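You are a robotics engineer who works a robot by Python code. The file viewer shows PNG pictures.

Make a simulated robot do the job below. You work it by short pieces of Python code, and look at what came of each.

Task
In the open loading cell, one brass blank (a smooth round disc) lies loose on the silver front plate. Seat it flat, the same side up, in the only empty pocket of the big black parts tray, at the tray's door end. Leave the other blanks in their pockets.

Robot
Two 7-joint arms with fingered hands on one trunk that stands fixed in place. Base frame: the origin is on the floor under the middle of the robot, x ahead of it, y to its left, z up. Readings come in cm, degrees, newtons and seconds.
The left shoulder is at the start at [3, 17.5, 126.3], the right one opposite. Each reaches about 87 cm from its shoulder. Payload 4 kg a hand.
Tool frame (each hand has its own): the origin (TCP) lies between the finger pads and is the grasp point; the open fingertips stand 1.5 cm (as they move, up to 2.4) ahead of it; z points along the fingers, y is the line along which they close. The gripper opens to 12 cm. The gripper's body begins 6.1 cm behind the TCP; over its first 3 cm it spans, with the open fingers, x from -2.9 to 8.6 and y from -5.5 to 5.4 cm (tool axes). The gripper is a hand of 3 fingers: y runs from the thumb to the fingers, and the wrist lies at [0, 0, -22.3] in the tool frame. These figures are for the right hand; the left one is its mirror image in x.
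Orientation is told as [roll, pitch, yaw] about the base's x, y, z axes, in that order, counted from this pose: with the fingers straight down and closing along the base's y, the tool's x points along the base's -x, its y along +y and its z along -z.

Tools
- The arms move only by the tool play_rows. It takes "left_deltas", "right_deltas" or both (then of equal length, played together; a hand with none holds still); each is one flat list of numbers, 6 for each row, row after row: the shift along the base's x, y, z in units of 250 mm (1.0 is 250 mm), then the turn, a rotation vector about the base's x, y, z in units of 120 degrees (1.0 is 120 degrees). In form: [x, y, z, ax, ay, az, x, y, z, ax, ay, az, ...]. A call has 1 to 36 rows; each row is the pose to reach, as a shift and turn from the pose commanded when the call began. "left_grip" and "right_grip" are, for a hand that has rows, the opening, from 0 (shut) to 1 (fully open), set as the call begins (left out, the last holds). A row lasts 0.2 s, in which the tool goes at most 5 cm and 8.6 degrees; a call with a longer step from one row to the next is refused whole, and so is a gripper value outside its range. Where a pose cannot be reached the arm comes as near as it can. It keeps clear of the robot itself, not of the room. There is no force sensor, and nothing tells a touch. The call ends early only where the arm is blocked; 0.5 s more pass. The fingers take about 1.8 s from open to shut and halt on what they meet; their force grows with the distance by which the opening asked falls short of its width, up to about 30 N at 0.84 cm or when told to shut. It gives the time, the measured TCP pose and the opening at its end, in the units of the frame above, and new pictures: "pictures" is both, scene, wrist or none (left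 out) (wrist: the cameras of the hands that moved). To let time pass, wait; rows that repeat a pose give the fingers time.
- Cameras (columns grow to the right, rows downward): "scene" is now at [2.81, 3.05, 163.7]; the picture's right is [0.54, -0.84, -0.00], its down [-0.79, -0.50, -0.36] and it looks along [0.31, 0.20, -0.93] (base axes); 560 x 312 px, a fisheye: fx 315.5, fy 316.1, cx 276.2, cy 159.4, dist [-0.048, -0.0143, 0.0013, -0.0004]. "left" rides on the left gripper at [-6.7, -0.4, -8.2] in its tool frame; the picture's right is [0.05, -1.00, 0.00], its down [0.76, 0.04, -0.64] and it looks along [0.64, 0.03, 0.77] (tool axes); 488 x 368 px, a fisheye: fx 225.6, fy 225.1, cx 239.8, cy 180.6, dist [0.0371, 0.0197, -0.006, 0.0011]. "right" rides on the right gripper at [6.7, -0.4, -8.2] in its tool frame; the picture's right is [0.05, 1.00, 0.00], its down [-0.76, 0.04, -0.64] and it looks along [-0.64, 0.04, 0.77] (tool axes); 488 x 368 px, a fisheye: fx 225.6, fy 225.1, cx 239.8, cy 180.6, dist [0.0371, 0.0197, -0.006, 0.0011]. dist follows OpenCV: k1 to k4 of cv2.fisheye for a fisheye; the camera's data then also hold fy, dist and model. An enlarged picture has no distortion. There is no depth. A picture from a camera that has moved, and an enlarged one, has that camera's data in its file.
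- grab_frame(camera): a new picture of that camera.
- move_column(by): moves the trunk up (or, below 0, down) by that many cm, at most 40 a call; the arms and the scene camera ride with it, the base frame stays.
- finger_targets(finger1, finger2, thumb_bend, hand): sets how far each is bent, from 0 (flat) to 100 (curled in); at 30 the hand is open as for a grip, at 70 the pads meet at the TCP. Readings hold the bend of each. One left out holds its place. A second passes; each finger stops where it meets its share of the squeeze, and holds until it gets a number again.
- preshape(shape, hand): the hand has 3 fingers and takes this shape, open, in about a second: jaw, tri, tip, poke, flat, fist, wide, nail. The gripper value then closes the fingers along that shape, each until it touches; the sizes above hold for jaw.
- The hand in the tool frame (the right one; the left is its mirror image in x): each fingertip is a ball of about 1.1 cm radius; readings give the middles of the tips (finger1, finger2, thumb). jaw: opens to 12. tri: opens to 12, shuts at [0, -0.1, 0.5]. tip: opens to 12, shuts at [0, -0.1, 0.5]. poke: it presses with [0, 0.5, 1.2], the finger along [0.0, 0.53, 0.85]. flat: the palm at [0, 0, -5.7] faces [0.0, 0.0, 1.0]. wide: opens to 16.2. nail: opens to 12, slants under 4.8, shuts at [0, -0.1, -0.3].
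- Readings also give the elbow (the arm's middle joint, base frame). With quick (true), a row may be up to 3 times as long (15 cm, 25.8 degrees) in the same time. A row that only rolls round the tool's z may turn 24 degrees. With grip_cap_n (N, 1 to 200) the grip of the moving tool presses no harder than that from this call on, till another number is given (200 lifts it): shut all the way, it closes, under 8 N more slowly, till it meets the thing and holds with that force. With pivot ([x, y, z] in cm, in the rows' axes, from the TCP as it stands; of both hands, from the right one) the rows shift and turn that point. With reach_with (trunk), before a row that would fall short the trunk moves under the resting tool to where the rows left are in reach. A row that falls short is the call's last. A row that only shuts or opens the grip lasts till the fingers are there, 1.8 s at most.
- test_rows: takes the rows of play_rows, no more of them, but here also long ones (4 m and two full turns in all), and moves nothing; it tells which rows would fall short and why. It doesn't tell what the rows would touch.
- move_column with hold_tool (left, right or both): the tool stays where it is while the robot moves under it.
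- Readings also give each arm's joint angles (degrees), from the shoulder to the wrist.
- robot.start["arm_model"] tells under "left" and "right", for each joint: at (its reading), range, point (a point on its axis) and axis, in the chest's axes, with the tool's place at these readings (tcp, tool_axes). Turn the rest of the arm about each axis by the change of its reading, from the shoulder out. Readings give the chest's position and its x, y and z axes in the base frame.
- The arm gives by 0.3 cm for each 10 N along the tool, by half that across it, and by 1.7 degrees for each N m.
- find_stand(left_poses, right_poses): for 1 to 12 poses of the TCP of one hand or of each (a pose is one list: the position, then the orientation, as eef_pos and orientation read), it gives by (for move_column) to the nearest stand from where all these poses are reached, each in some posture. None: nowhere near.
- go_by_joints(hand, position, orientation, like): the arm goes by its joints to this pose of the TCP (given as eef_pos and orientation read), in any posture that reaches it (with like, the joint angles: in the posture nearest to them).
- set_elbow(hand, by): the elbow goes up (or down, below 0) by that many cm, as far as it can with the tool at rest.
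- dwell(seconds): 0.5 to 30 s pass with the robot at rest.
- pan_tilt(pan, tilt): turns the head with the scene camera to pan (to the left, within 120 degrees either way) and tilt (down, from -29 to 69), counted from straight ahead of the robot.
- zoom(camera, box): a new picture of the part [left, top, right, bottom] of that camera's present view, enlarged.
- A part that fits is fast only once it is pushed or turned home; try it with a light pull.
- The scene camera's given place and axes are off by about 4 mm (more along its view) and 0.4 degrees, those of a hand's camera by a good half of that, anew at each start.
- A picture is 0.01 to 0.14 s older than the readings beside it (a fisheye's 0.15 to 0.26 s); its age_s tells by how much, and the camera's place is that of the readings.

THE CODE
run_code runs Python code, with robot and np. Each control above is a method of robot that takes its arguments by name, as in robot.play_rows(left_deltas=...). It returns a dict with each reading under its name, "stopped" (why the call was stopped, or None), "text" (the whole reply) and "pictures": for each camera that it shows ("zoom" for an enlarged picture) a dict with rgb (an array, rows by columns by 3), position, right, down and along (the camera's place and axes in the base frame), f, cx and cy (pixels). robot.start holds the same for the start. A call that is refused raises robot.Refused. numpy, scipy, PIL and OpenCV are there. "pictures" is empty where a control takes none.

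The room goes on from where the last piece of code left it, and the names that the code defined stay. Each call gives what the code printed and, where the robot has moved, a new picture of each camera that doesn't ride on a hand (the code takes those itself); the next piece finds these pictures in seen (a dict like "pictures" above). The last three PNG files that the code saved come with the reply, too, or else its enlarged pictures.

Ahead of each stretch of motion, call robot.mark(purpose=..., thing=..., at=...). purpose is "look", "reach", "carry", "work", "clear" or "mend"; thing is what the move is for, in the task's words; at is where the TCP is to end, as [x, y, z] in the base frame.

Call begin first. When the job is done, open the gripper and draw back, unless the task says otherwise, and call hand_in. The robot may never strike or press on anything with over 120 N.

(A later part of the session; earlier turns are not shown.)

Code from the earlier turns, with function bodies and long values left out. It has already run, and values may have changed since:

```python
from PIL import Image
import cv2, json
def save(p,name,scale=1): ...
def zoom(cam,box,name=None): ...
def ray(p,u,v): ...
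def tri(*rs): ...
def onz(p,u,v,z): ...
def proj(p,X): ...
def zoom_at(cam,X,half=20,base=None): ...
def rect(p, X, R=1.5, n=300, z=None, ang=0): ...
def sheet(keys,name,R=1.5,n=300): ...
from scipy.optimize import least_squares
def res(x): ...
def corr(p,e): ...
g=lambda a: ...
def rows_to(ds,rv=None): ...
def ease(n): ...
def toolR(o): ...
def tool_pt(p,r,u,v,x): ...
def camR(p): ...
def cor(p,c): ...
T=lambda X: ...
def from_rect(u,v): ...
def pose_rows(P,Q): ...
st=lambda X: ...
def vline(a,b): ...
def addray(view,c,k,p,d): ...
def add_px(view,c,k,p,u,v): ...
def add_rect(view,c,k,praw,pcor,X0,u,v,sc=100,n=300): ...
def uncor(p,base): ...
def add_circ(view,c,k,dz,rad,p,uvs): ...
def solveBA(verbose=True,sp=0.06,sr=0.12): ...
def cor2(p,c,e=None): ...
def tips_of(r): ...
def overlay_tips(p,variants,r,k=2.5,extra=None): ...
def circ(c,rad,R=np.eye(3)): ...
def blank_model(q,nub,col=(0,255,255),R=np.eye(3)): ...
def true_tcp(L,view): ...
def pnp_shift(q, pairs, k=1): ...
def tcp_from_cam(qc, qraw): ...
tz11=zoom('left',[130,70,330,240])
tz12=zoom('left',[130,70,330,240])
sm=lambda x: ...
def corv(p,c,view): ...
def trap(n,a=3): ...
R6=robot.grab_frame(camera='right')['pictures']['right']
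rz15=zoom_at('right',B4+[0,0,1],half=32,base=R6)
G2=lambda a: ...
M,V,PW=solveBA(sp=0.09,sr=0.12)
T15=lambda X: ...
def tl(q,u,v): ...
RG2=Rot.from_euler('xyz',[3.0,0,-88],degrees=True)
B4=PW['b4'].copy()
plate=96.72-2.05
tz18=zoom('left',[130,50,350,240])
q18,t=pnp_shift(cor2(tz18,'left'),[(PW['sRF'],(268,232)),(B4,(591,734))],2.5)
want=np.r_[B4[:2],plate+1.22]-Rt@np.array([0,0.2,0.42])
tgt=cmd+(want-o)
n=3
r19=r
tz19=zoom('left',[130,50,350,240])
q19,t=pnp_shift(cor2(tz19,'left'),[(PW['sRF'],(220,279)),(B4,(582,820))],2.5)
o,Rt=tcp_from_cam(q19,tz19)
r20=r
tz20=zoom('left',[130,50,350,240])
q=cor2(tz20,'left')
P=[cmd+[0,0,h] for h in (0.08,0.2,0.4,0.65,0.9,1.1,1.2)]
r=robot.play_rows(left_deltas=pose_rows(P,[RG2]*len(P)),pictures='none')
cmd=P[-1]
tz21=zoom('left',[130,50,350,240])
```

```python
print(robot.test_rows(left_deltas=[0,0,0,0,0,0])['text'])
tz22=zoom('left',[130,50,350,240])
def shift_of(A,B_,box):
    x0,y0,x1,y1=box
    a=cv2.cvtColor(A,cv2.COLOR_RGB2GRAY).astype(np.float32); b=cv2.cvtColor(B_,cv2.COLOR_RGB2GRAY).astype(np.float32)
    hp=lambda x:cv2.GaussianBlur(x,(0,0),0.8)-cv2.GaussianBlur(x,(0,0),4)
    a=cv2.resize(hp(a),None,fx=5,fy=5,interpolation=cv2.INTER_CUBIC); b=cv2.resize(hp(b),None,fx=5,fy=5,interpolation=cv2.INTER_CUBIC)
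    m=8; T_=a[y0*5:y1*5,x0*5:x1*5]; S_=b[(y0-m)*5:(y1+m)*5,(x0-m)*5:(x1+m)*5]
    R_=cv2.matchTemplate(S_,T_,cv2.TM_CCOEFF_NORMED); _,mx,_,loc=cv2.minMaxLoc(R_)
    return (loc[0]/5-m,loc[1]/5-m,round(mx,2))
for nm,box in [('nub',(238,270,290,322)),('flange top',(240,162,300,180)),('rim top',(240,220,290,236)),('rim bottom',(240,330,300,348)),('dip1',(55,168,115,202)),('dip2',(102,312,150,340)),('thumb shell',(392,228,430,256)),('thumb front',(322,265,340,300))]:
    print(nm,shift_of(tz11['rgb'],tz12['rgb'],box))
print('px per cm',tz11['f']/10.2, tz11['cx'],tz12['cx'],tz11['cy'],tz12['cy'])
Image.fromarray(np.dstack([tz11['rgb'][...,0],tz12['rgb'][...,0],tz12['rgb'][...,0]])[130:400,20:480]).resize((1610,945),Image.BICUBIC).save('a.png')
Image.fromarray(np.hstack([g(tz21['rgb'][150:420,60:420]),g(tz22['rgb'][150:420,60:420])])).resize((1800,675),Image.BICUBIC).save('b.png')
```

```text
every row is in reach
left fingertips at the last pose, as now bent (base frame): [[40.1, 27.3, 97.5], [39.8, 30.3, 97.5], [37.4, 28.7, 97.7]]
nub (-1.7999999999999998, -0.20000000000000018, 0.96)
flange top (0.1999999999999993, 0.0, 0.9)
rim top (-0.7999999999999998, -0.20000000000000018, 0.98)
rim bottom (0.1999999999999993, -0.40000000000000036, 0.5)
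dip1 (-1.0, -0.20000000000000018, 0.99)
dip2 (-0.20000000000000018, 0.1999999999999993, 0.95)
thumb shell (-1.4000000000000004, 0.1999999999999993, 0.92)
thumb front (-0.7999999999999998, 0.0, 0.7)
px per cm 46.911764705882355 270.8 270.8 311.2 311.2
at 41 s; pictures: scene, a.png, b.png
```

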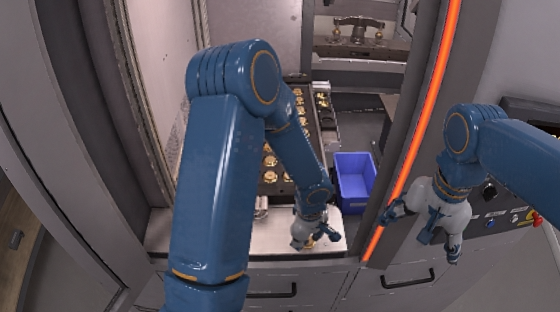

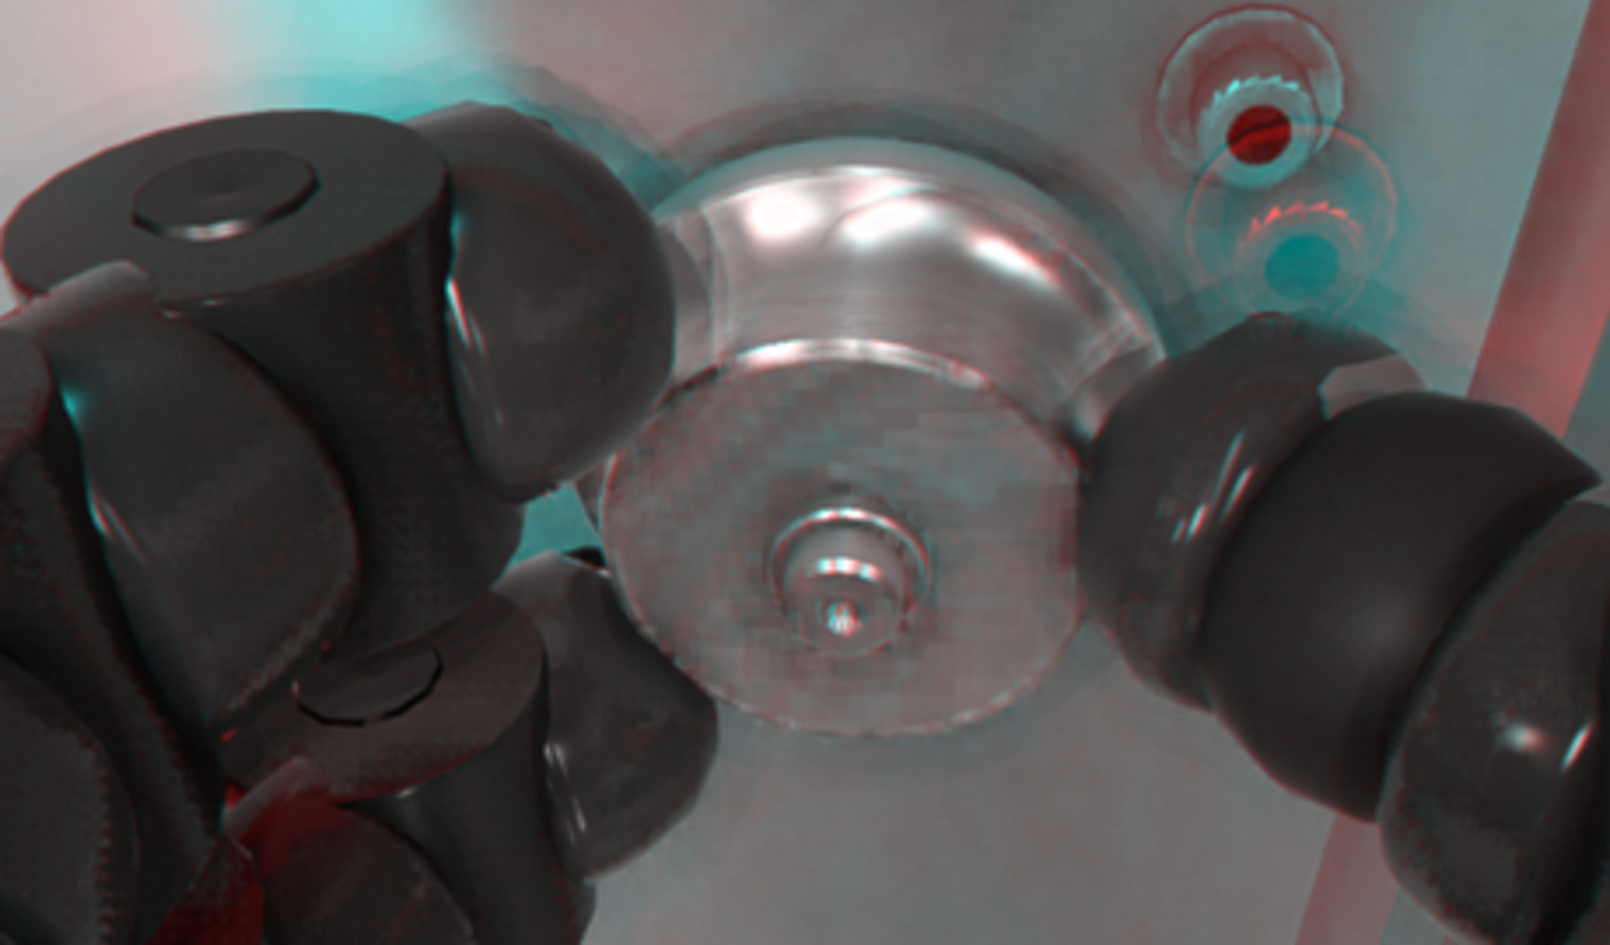

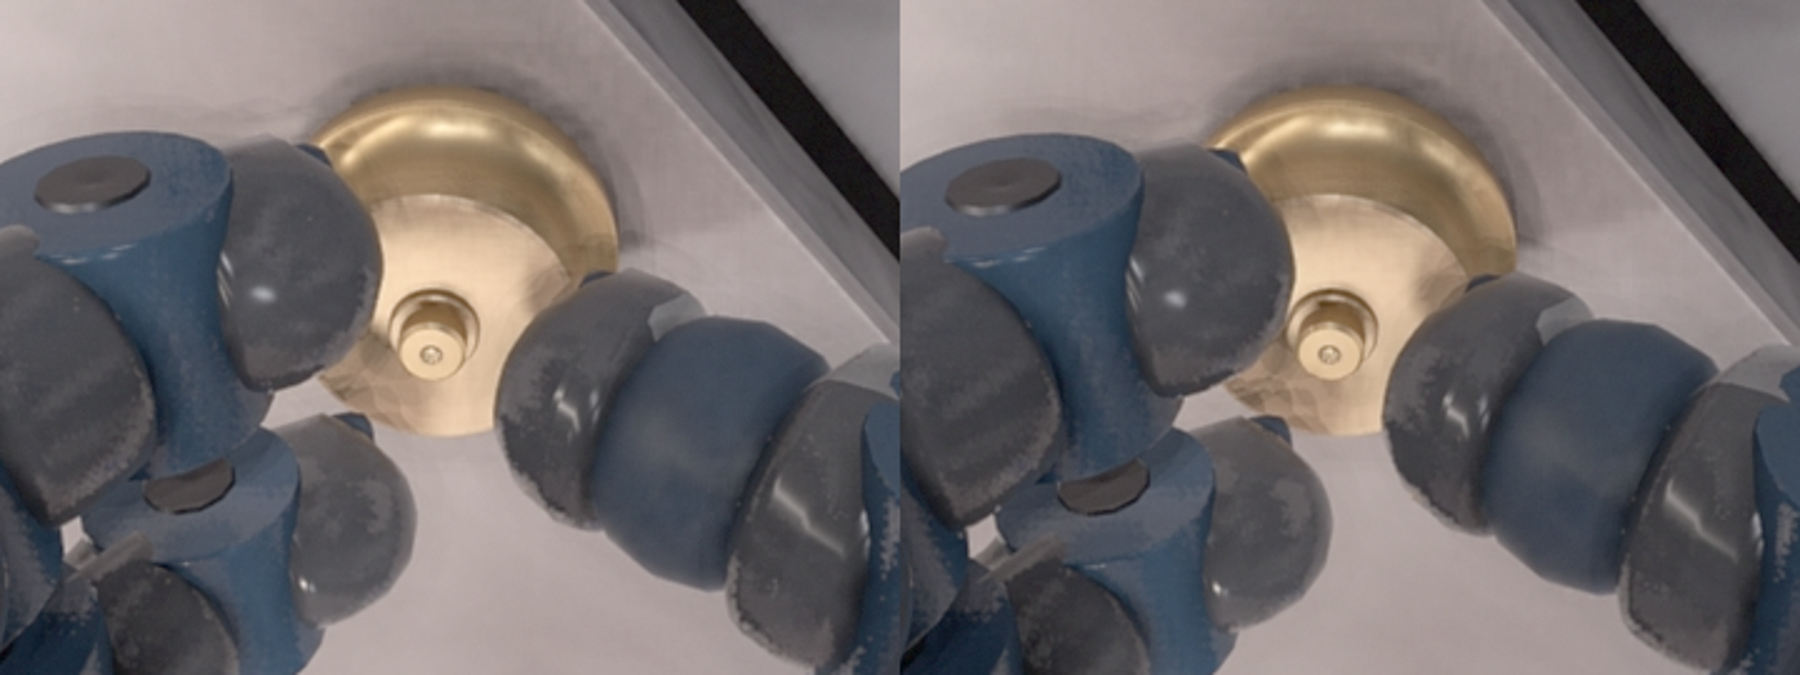

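```python
robot.mark(purpose='mend',thing='grip the brass blank anew',at=[38.8,28.85,96.5])
P=[cmd+[0,0,h] for h in (0.3,0.6,0.7,0.7)]
r=robot.play_rows(left_deltas=pose_rows(P,[RG2]*len(P)),left_grip=5.2/12,grip_cap_n=11,pictures='none'); cmd=P[-1]; r23=r
print(r['time_s'],r['left_eef_pos'],r['left_orientation'],r['stopped'],r['left_finger_gap'],r['left_bend'],r['left_fingertips'])
tz23=zoom('left',[130,50,350,240]); q=cor2(tz23,'left')
overlay_tips(tz23,[(q,(0,255,0))],r23,k=2.5,extra=blank_model(q,B4)+[(q,circ(PW['sRF'],0.2),(255,0,0))]).save('a.png')
```

```text
42.3 [38.71, 28.64, 98.39] [2.7, -0.1, -88.0] None 5.21 [53.0, 53.0, 53.0] [[-1.5, 3.56, 0.52], [1.54, 3.69, 0.39], [0.01, -3.81, 0.3]]
at 42 s; pictures: scene, a.png
```

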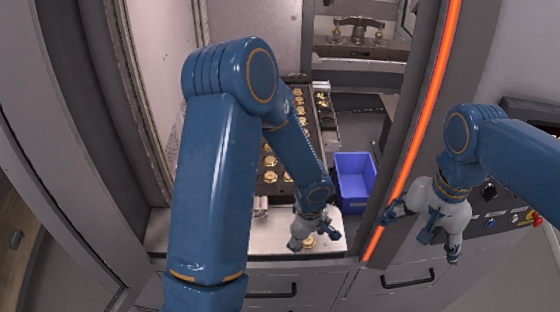

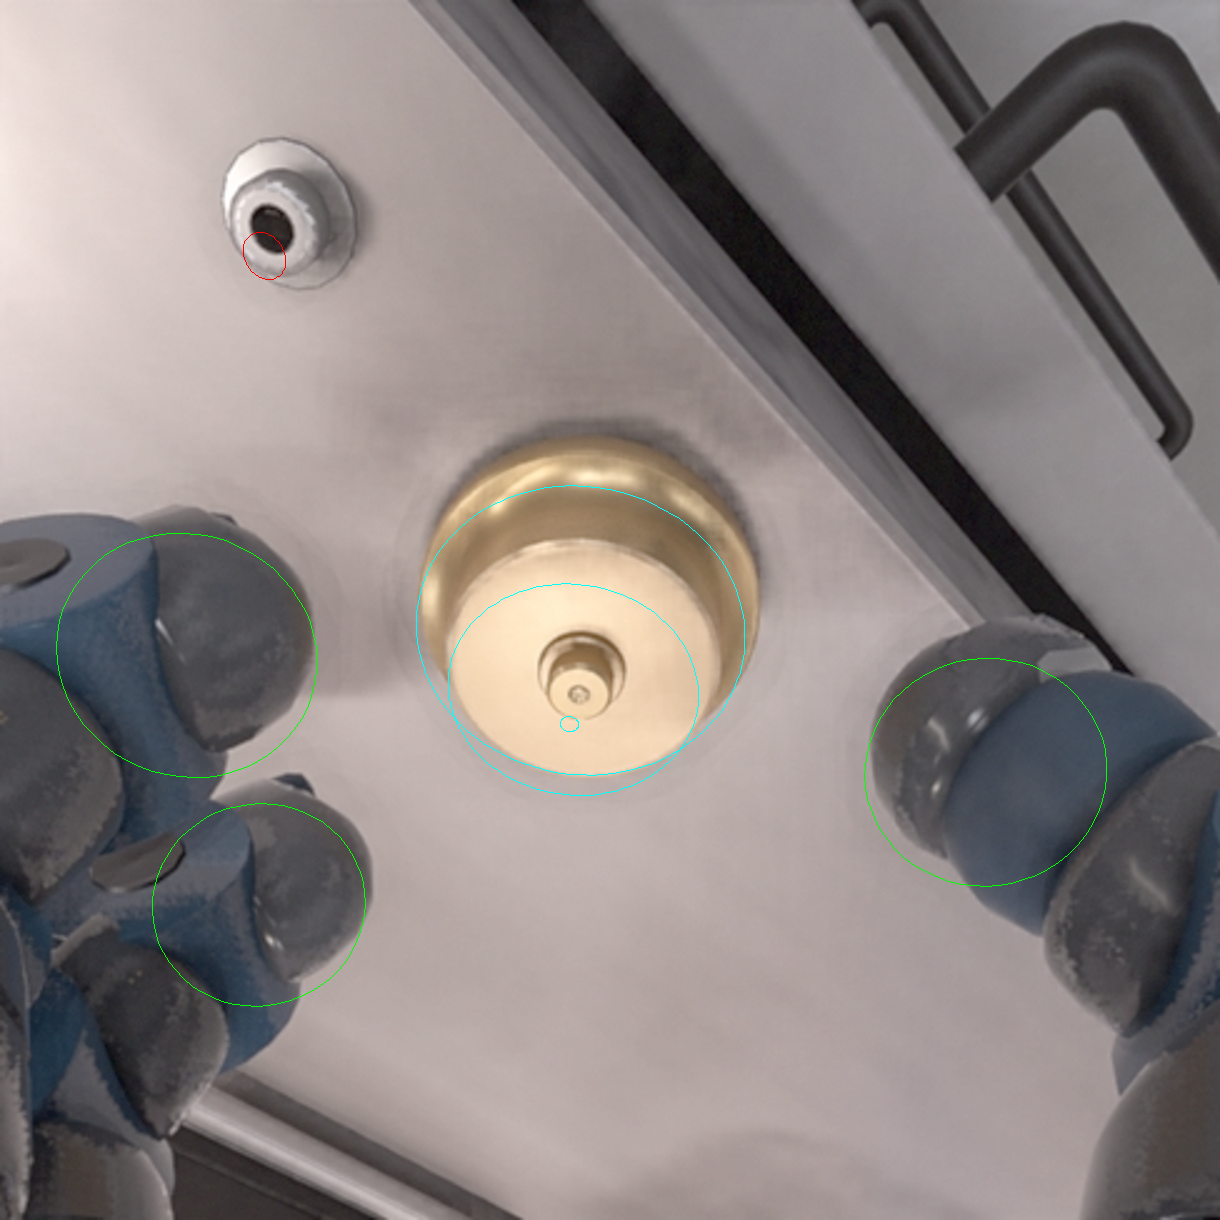

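```python
def pnp2(q,pairs,k=1,s=0.25):
    def f(t):
        q2=dict(q); q2['position']=q['position']+t
        return np.r_[np.concatenate([(proj(q2,X)[0]-np.array(uv)/k)/0.4 for X,uv in pairs]),t/s]
    t=least_squares(f,np.zeros(3)).x; q2=dict(q); q2['position']=q['position']+t; return q2,t
q23,t=pnp_shift(cor2(tz23,'left'),[(PW['sRF'],(272,229))],2.5); print(t, onz(q23,579/2.5,694/2.5,96.72),B4)
q23,t=pnp2(cor2(tz23,'left'),[(PW['sRF'],(272,229)),(B4,(579,694))],2.5,0.1); o,Rt=tcp_from_cam(q23,tz23); print(t,'tcp',o,cmd,'blank in tool',Rt.T@(B4-o))
for nm,tz,prs in [('A3 start',tz19,[(PW['sRF'],(220,279)),(B4,(582,820))])]:
    q_,t=pnp2(cor2(tz,'left'),prs,2.5,0.1); print(nm,tcp_from_cam(q_,tz)[0])
```

```text
[0.1  0.21 0.07] [39.02 28.72 96.72] [39.04 28.86 96.72]
[0.06 0.2  0.26] tcp [38.67 28.79 98.49] [38.7  28.64 98.28] blank in tool [0.06 0.29 1.79]
A3 start [38.87 28.82 96.34]
at 42 s; pictures: none, as the robot has not moved
```

```python
rz23=zoom_at('right',B4+[0,0,1],half=32,base=R6)
print(rz23['cx'],rz15['cx'],rz23['cy'],rz15['cy'])
Image.fromarray(np.dstack([rz15['rgb'][...,0],rz23['rgb'][...,0],rz23['rgb'][...,0]])).resize((976,976),Image.BICUBIC).save('a.png')
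for nm,box in [('nub',(172,228,212,268)),('flange',(100,215,130,275)),('screw',(9,295,36,330))]: print(nm,shift_of(rz15['rgb'],rz23['rgb'],box))
```

```text
-503.5 -503.5 737.0 737.0
nub (-6.0, 0.5999999999999996, 0.88)
flange (-6.2, 0.1999999999999993, 0.96)
screw (0.0, 0.40000000000000036, 0.99)
at 42 s; pictures: a.png
```

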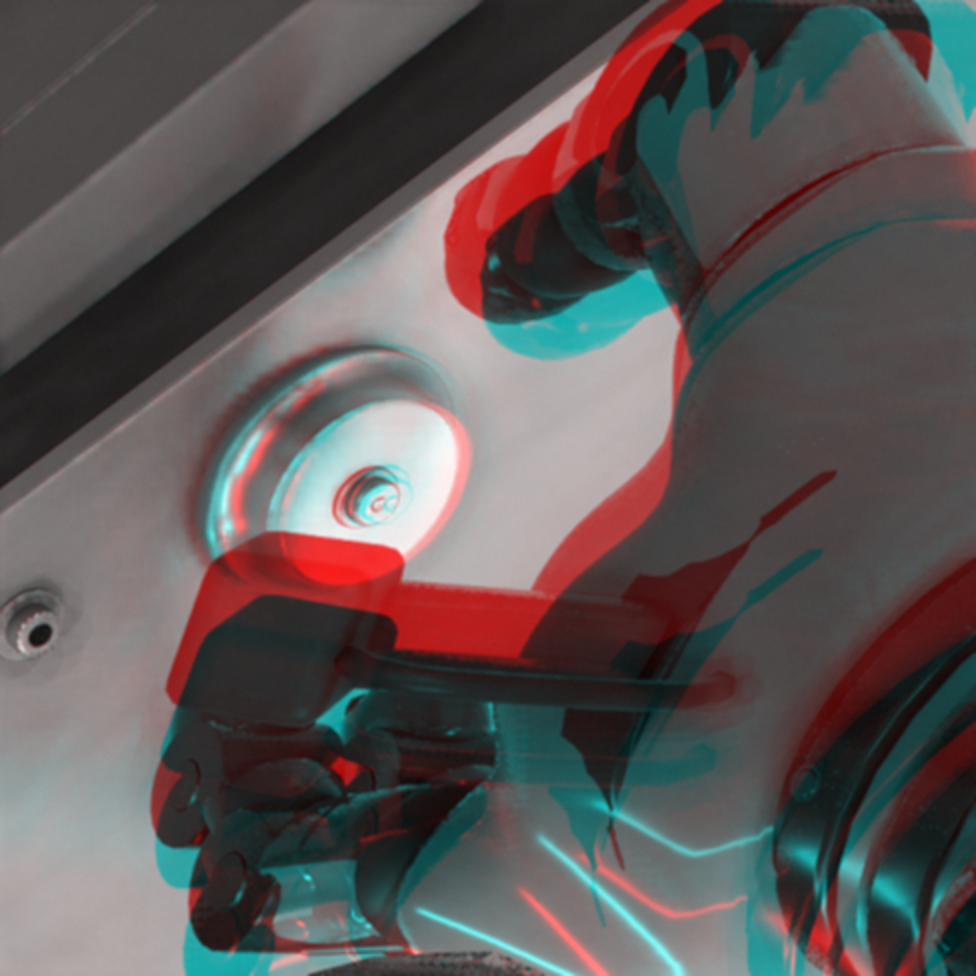

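```python
qr=corv(rz15,'right','right5'); u0,v0=proj(qr,B4)[0]
B5=onz(qr,u0-6.1,v0+0.0,96.72); print(B5)
tgt=np.array([38.7,28.64,96.62])+(B5-B4)+[-0.03,0.0,0]
n=3; P=[cmd+(tgt-cmd)*a for a in ease(n)]
r=robot.play_rows(left_deltas=pose_rows(P,[RG2]*n),left_grip=4.2/12,pictures='none'); cmd=tgt; r24=r
print(r['time_s'],r['left_eef_pos'],r['left_orientation'],r['stopped'],r['left_finger_gap'],r['left_fingertips'],cmd)
tz24=zoom('left',[130,50,350,240]); q=cor2(tz24,'left')
overlay_tips(tz24,[(q,(0,255,0))],r24,k=2.5,extra=blank_model(q,B5)+[(q,circ(PW['sRF'],0.2),(255,0,0))]).save('a.png')
```

```text
[39.05 28.65 96.72]
43.3 [38.76, 28.53, 96.54] [2.7, -0.1, -87.9] None 4.2 [[-1.47, 3.06, 0.37], [1.47, 3.2, 0.38], [0.0, -3.11, 0.25]] [38.68 28.43 96.62]
at 43 s; pictures: scene, a.png
```

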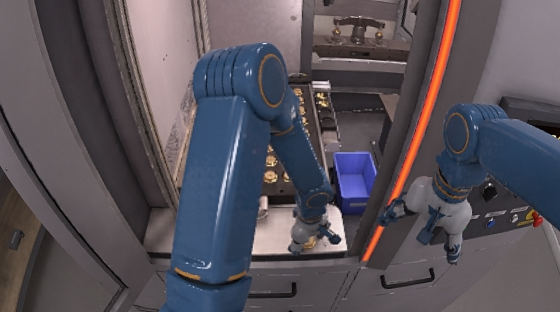

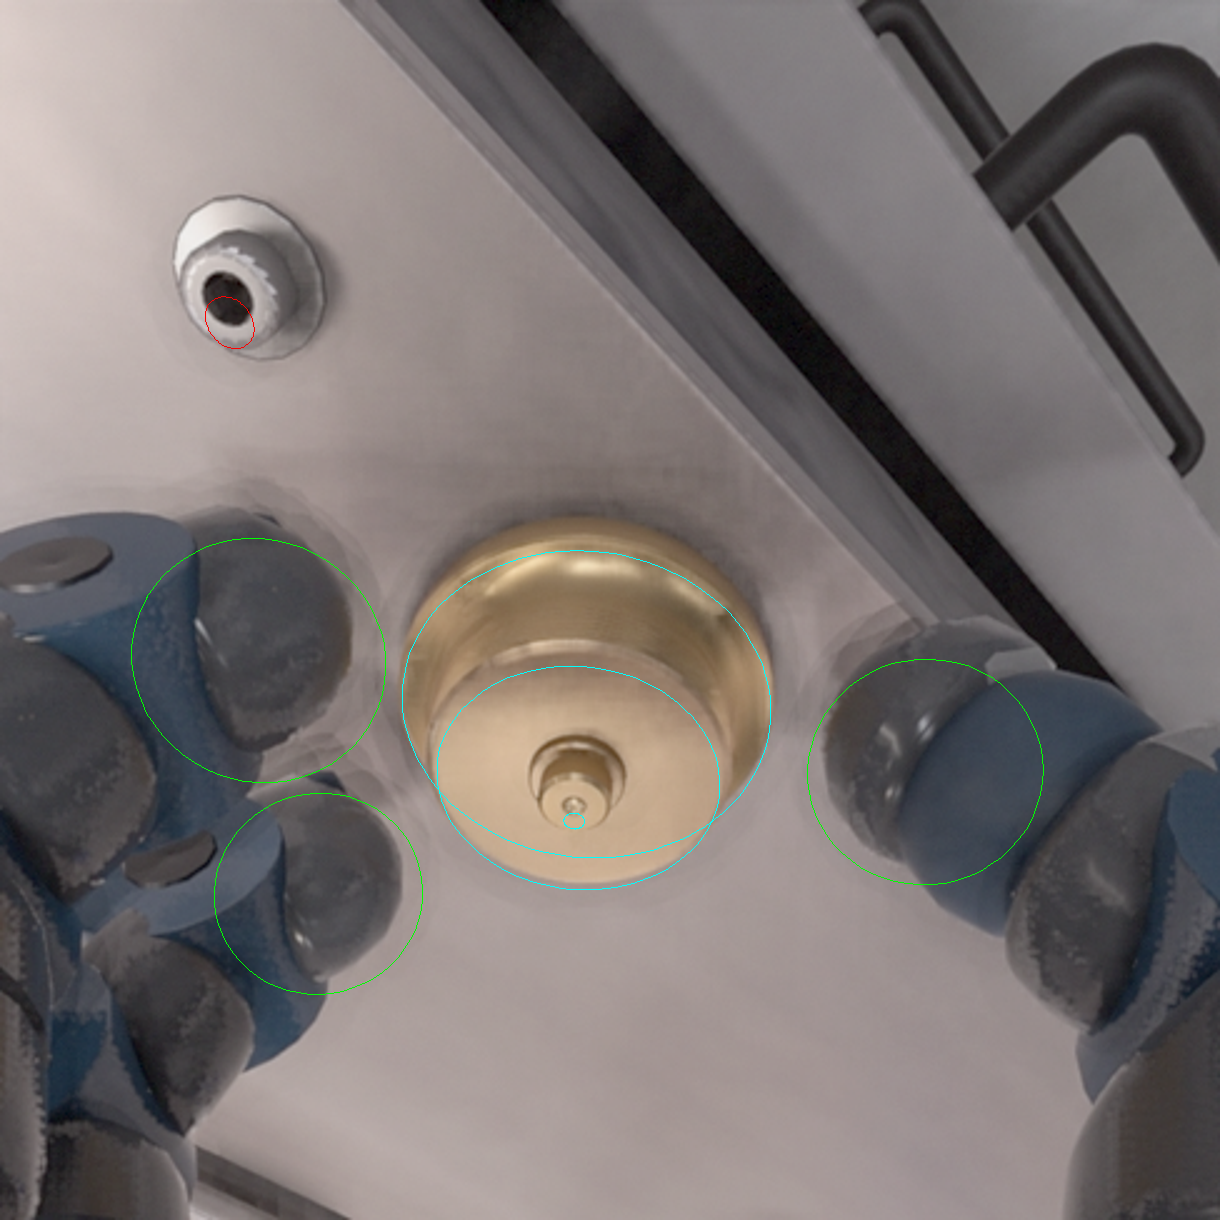

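```python
q24,t=pnp2(cor2(tz24,'left'),[(PW['sRF'],(228,299)),(B5,(573,806))],2.5,0.2); o,Rt=tcp_from_cam(q24,tz24); print(t,'tcp',o,'blank in tool',Rt.T@(B5-o))
def show(r): print(r['time_s'],r['left_eef_pos'],r['left_orientation'],r['stopped'],r['left_finger_gap'],r['left_bend'],r['left_fingertips'])
r25=robot.play_rows(left_deltas=[0,0,0,0,0,0],left_grip=0.0,grip_cap_n=11,pictures='none'); show(r25)
tz25=zoom('left',[130,50,350,240])
P=[cmd+[0,0,-h] for h in (0.2,0.45,0.7,0.8)]
r26=robot.play_rows(left_deltas=pose_rows(P,[RG2]*len(P)),pictures='none'); cmd=P[-1]; show(r26); print(cmd)
tz26=zoom('left',[130,50,350,240])
Image.fromarray(np.hstack([g(tz25['rgb'][60:420,40:420]),g(tz26['rgb'][60:420,40:420])])).resize((1900,900),Image.BICUBIC).save('a.png')
Image.fromarray(np.dstack([tz25['rgb'][...,0],tz26['rgb'][...,0],tz26['rgb'][...,0]])[60:420,20:440]).resize((1260,1080),Image.BICUBIC).save('b.png')
```

```text
[0.   0.17 0.04] tcp [38.8  28.61 96.56] blank in tool [ 0.03  0.26 -0.15]
44.8 [38.78, 28.52, 96.56] [2.8, -0.1, -88.0] None 2.17 [64.0, 61.0, 62.0] [[-1.63, 1.9, 0.52], [1.54, 2.28, 0.48], [-0.01, -2.33, 0.28]]
45.8 [38.7, 28.4, 96.56] [3.6, 0.0, -88.1] None 2.21 [67.0, 61.0, 62.0] [[-1.56, 1.82, 0.36], [1.61, 2.31, 0.52], [0.0, -2.26, 0.22]]
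[38.68 28.43 95.82]
at 46 s; pictures: scene, a.png, b.png
```

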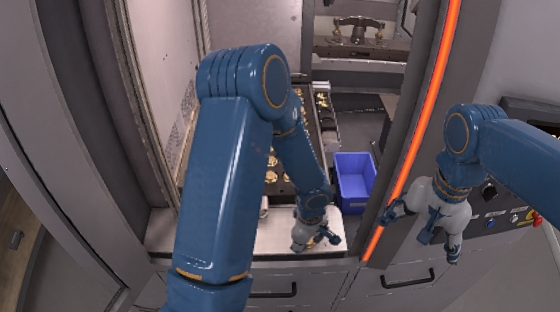

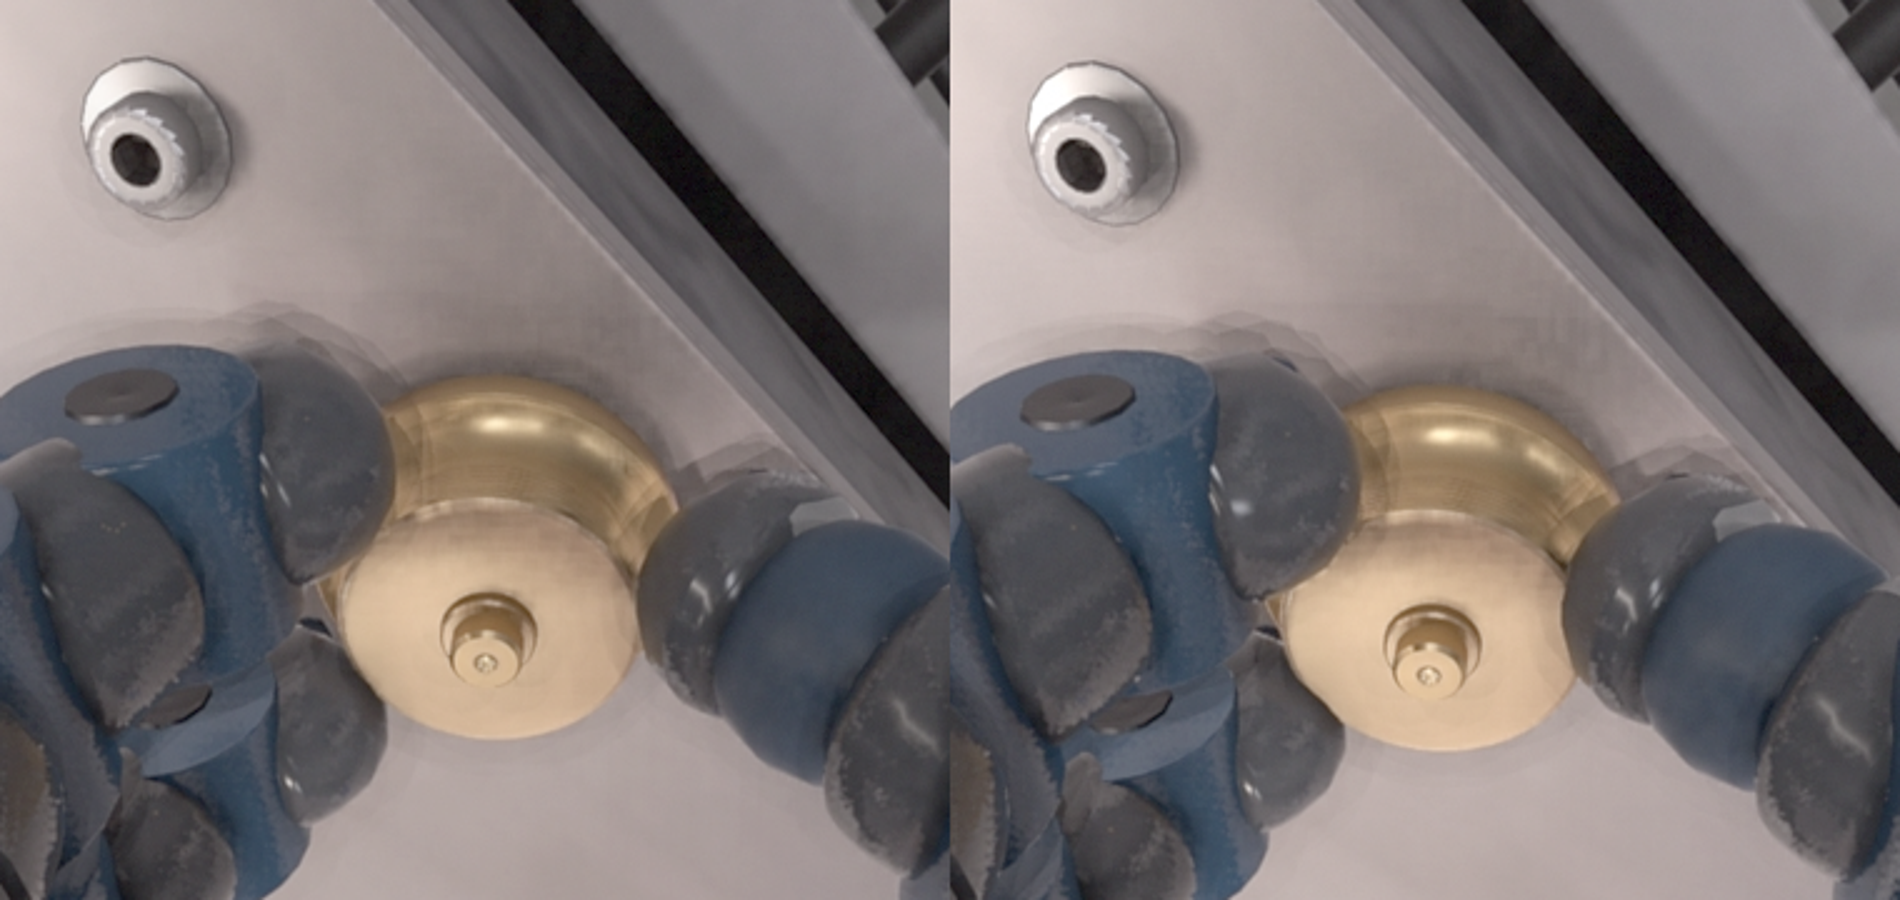

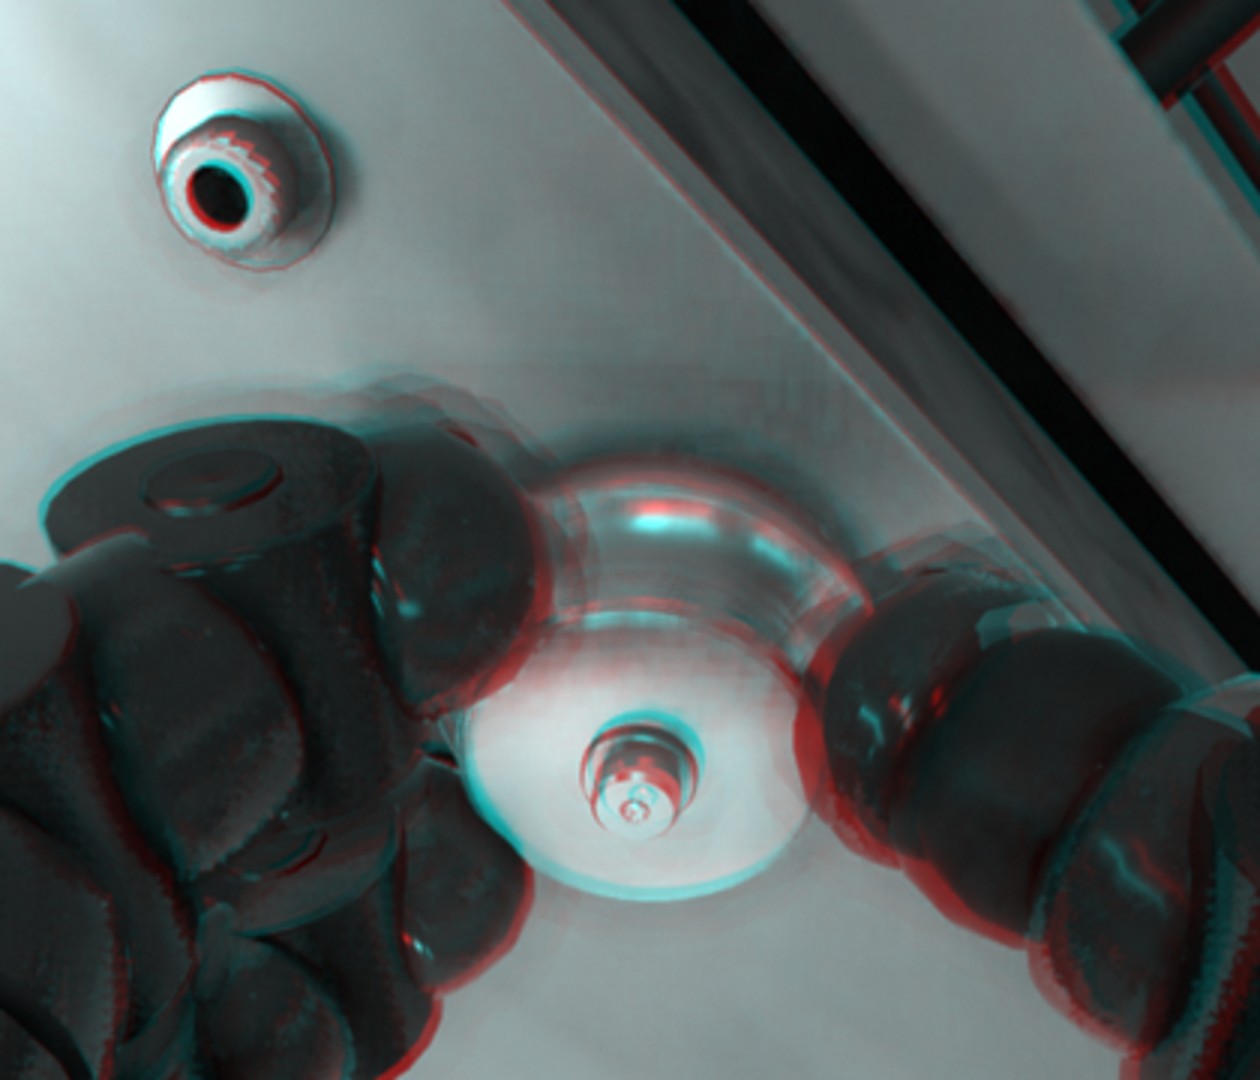

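```python
robot.mark(purpose='carry',thing='the brass blank, to the empty pocket of the parts tray',at=[42.1,53.2,101.0])
P=[cmd+[0,0,h] for h in (0.25,0.5,0.7,0.85,1.0,1.2,1.4,1.6)]
r27=robot.play_rows(left_deltas=pose_rows(P,[RG2]*len(P)),pictures='none'); cmd=P[-1]; show(r27); print(cmd)
tz27=zoom('left',[130,50,350,240])
Image.fromarray(np.hstack([g(tz26['rgb'][60:420,40:420]),g(tz27['rgb'][60:420,40:420])])).resize((1900,900),Image.BICUBIC).save('a.png')
```

```text
47.9 [38.71, 28.46, 97.54] [2.8, -0.1, -88.0] None 2.06 [65.0, 61.0, 63.0] [[-1.51, 1.72, 0.43], [1.66, 2.28, 0.58], [-0.06, -2.09, 0.31]]
[38.68 28.43 97.42]
at 48 s; pictures: scene, a.png
```

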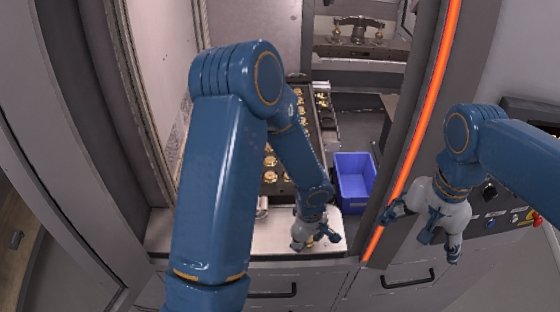

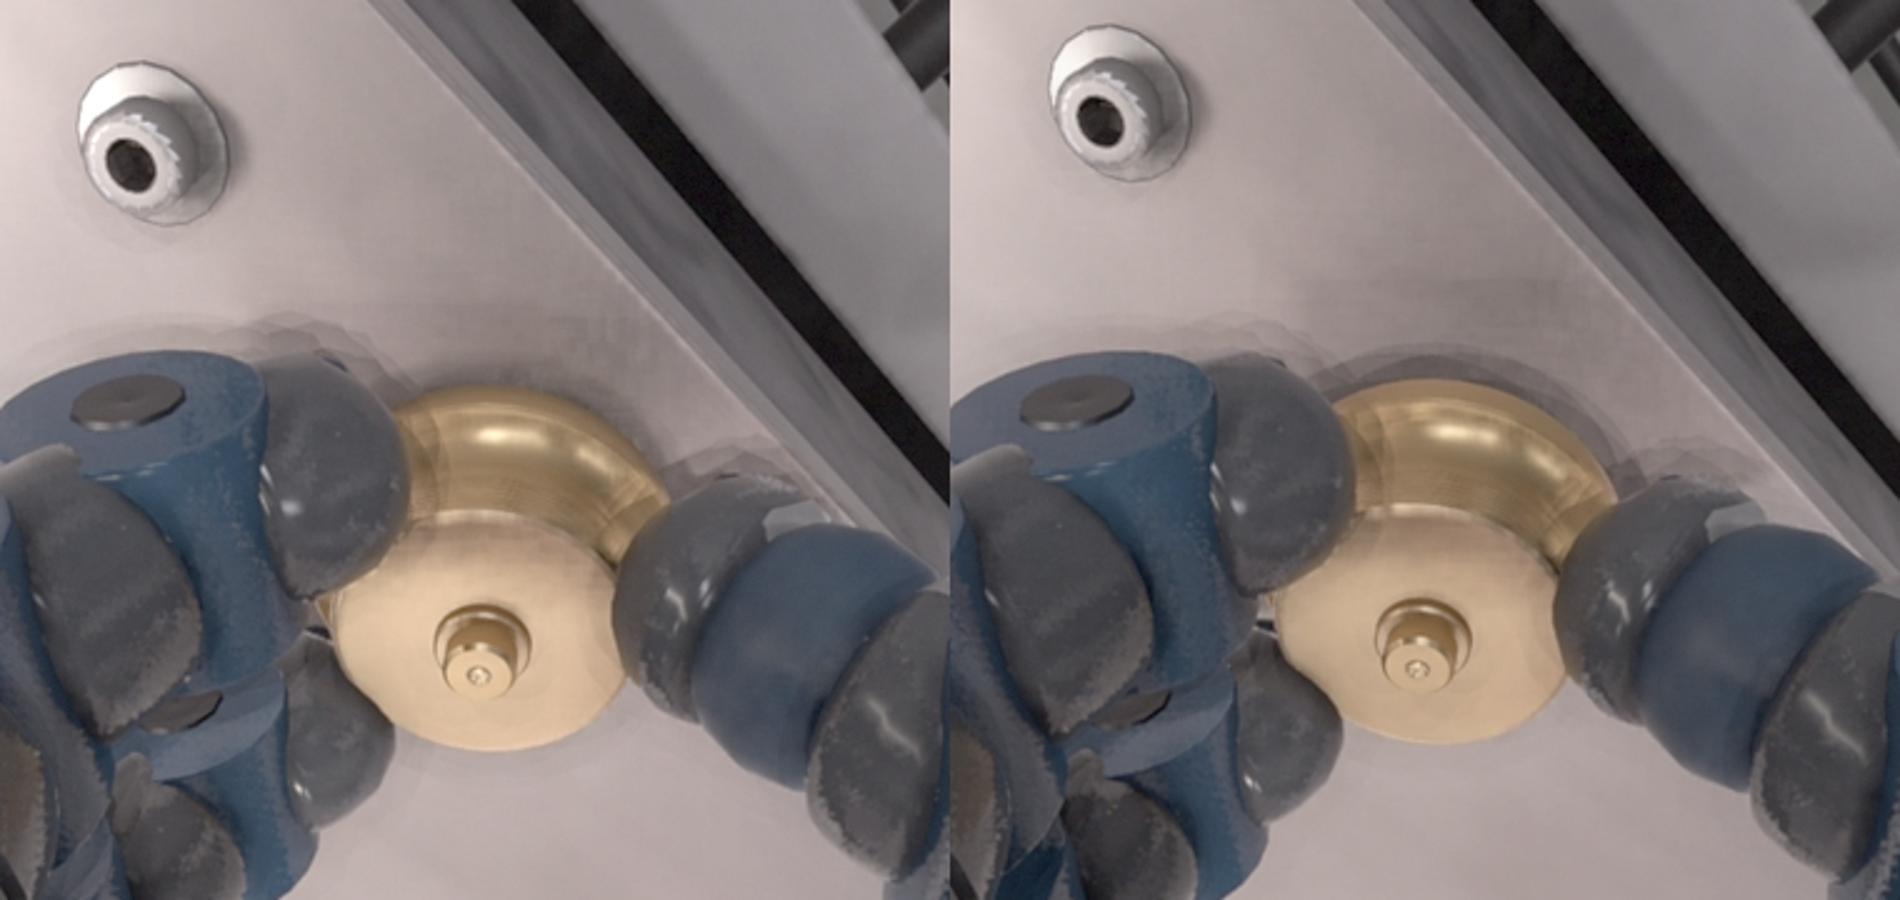

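```python
def track(A,B_,label=''):
    print(label,[(nm,tuple(round(float(v),1) for v in shift_of(A['rgb'],B_['rgb'],box))) for nm,box in [('nub',(205,298,250,340)),('flange',(215,205,270,222)),('dip1',(66,207,116,234)),('dip2',(92,333,130,355)),('thumb',(338,258,368,278))]])
tz28=zoom('left',[130,50,350,240]); track(tz27,tz28,'since end of lift')
r29=robot.dwell(seconds=1.0); show(r29)
tz29=zoom('left',[130,50,350,240]); track(tz28,tz29,'during 1 s')
Image.fromarray(np.hstack([g(tz27['rgb'][150:420,40:420]),g(tz29['rgb'][150:420,40:420])])).resize((1900,675),Image.BICUBIC).save('a.png')
```

```text
since end of lift [('nub', (0.0, 0.0, 1.0)), ('flange', (0.0, 0.0, 1.0)), ('dip1', (0.0, 0.0, 1.0)), ('dip2', (0.0, 0.0, 1.0)), ('thumb', (0.0, 0.0, 1.0))]
48.9 [38.71, 28.47, 97.52] [2.8, -0.1, -88.1] None 2.1 [65.0, 61.0, 63.0] [[-1.51, 1.72, 0.43], [1.66, 2.28, 0.58], [-0.06, -2.09, 0.31]]
during 1 s [('nub', (0.4, -0.2, 1.0)), ('flange', (0.0, -0.2, 1.0)), ('dip1', (0.2, -0.2, 1.0)), ('dip2', (-0.4, 0.0, 1.0)), ('thumb', (0.2, 0.0, 1.0))]
at 49 s; pictures: scene, a.png
```

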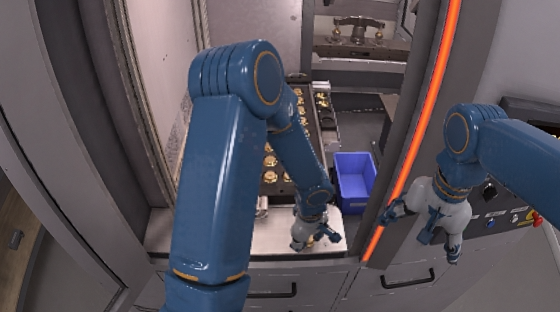

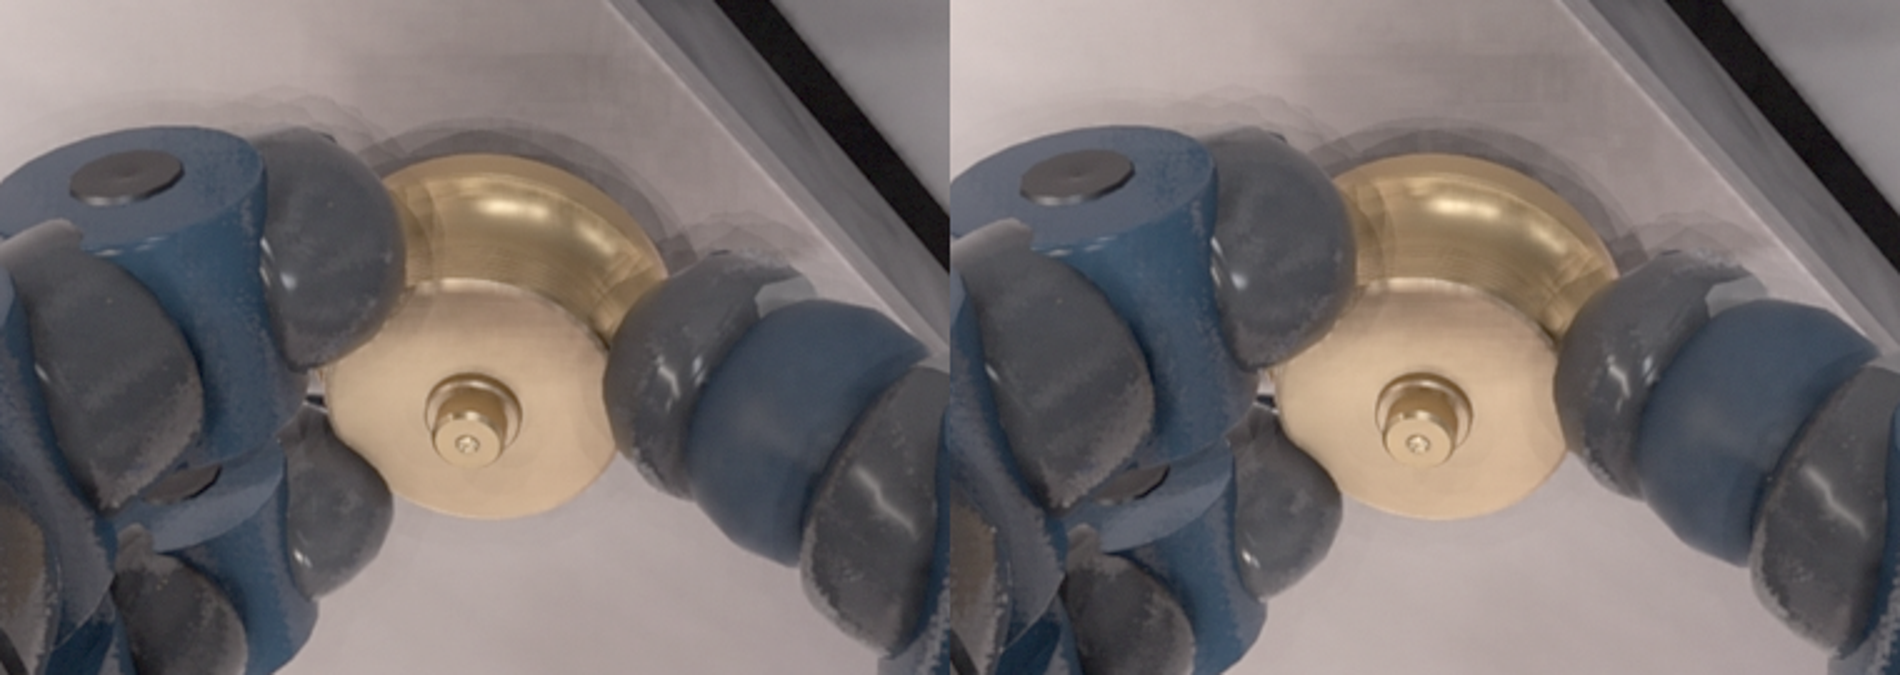

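```python
def go(tgt,n,a=2,**kw):
    global cmd
    tgt=np.array(tgt,float); P=[cmd+(tgt-cmd)*x for x in trap(n,a)]
    r=robot.play_rows(left_deltas=pose_rows(P,[RG2]*n),pictures='none',**kw); cmd=tgt; show(r); return r
r30=go([39.7,34.0,100.0],8,a=2)
tz30=zoom('left',[130,50,350,240]); track(tz29,tz30,'leg 1')
Image.fromarray(np.hstack([g(tz29['rgb'][150:420,40:420]),g(tz30['rgb'][150:420,40:420])])).resize((1900,675),Image.BICUBIC).save('a.png')
```

```text
50.8 [39.68, 34.09, 100.24] [2.9, -0.1, -88.0] None 2.02 [65.0, 62.0, 63.0] [[-1.52, 1.81, 0.52], [1.49, 2.24, 0.56], [0.04, -2.1, 0.33]]
leg 1 [('nub', (1.0, -1.2, 0.7)), ('flange', (2.4, -0.6, 0.6)), ('dip1', (2.2, 1.6, 0.8)), ('dip2', (1.0, -1.2, 0.5)), ('thumb', (0.8, -0.4, 0.9))]
at 51 s; pictures: scene, a.png
```

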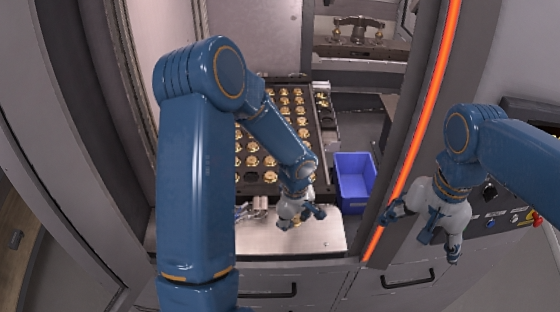

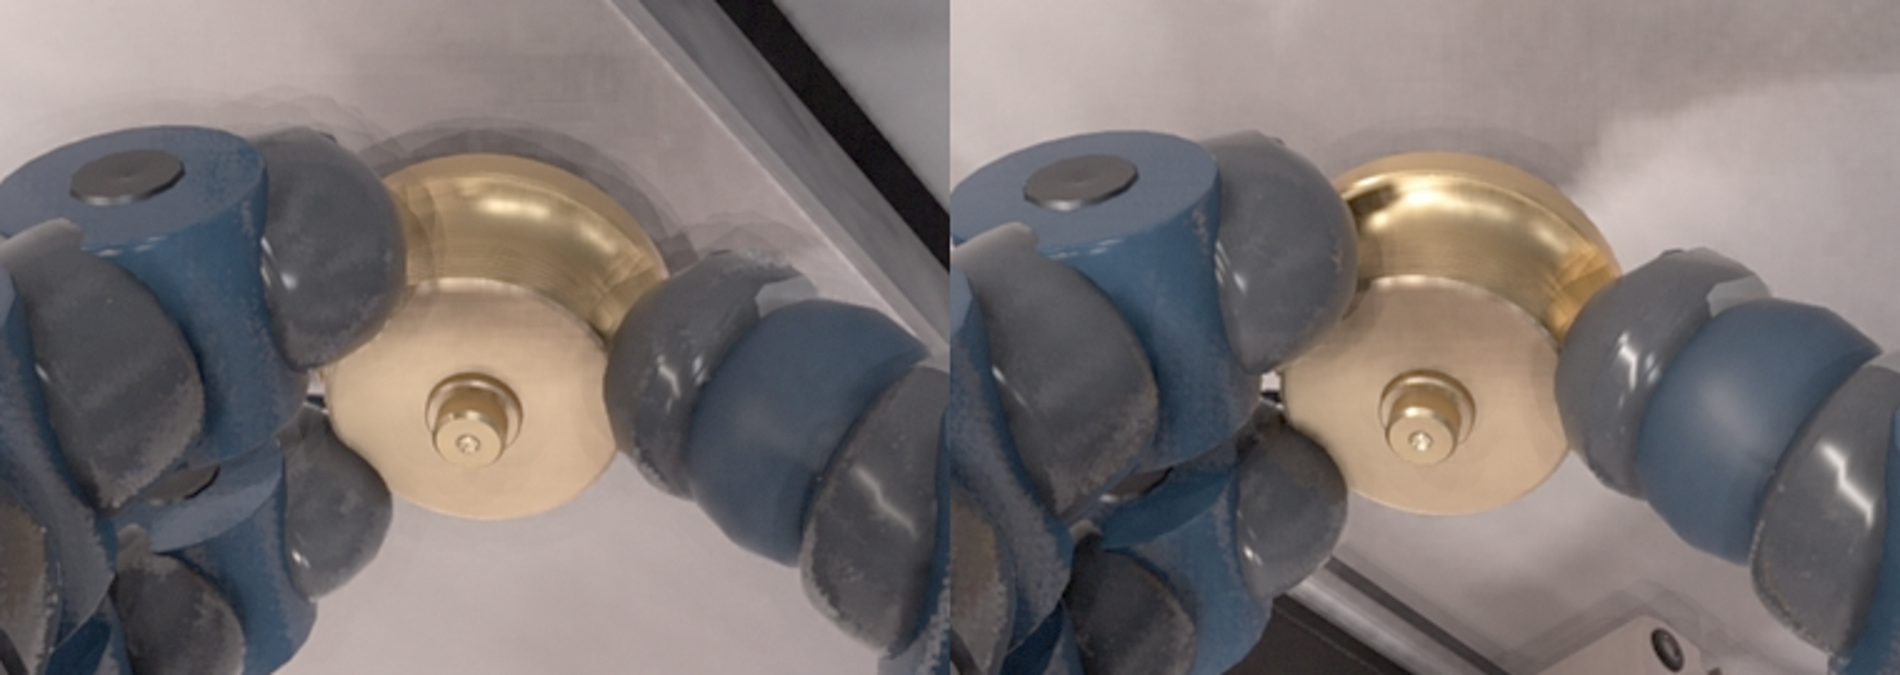

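```python
def ecc(A,B_,box):
    x0,y0,x1,y1=box
    hp=lambda x:(lambda y:cv2.GaussianBlur(y,(0,0),0.9)-cv2.GaussianBlur(y,(0,0),4))(cv2.cvtColor(x,cv2.COLOR_RGB2GRAY).astype(np.float32))
    a,b=hp(A),hp(B_); s=shift_of(A,B_,box); W=np.array([[1,0,x0+s[0]],[0,1,y0+s[1]]],np.float32)
    try: cc,W=cv2.findTransformECC(a[y0:y1,x0:x1].copy(),b,W,cv2.MOTION_TRANSLATION,(3,60,1e-6),None,1)
    except Exception: return (s[0],s[1],-1)
    return (round(float(W[0,2]-x0),2),round(float(W[1,2]-y0),2),round(float(cc),2))
BOX=[('nub',(205,298,250,340)),('rimtop',(205,255,262,270)),('flange',(215,205,270,222)),('dip1',(66,207,116,234)),('dip2',(92,333,130,355)),('thumb',(338,258,368,278))]
def track(A,B_,label=''): print(label,[(nm,ecc(A['rgb'],B_['rgb'],box)) for nm,box in BOX])
track(tz28,tz29,'first dwell 1 s')
tz31=zoom('left',[130,50,350,240]); track(tz30,tz31,'since leg 1')
r32=robot.dwell(seconds=0.5); show(r32)
tz32=zoom('left',[130,50,350,240]); track(tz31,tz32,'0.5 s dwell')
```

```text
first dwell 1 s [('nub', (0.31, -0.19, 0.99)), ('rimtop', (-0.57, -0.3, 0.97)), ('flange', (0.18, -0.11, 0.98)), ('dip1', (0.25, -0.14, 1.0)), ('dip2', (-0.22, -0.08, 0.97)), ('thumb', (0.23, -0.04, 0.99))]
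since leg 1 [('nub', (0.01, -0.0, 1.0)), ('rimtop', (-0.03, 0.0, 1.0)), ('flange', (0.04, -0.02, 1.0)), ('dip1', (-0.01, 0.01, 1.0)), ('dip2', (0.02, -0.01, 1.0)), ('thumb', (-0.02, -0.0, 1.0))]
51.3 [39.67, 34.06, 100.22] [2.9, -0.1, -88.0] None 2.02 [65.0, 62.0, 63.0] [[-1.52, 1.81, 0.52], [1.49, 2.24, 0.56], [0.04, -2.1, 0.33]]
0.5 s dwell [('nub', (-0.0, -0.03, 1.0)), ('rimtop', (-0.06, 0.01, 1.0)), ('flange', (-0.09, 0.01, 1.0)), ('dip1', (-0.0, -0.02, 1.0)), ('dip2', (0.01, 0.02, 0.98)), ('thumb', (-0.03, 0.03, 1.0))]
at 51 s; pictures: scene, 228_zoom.png, 230_zoom.png
```

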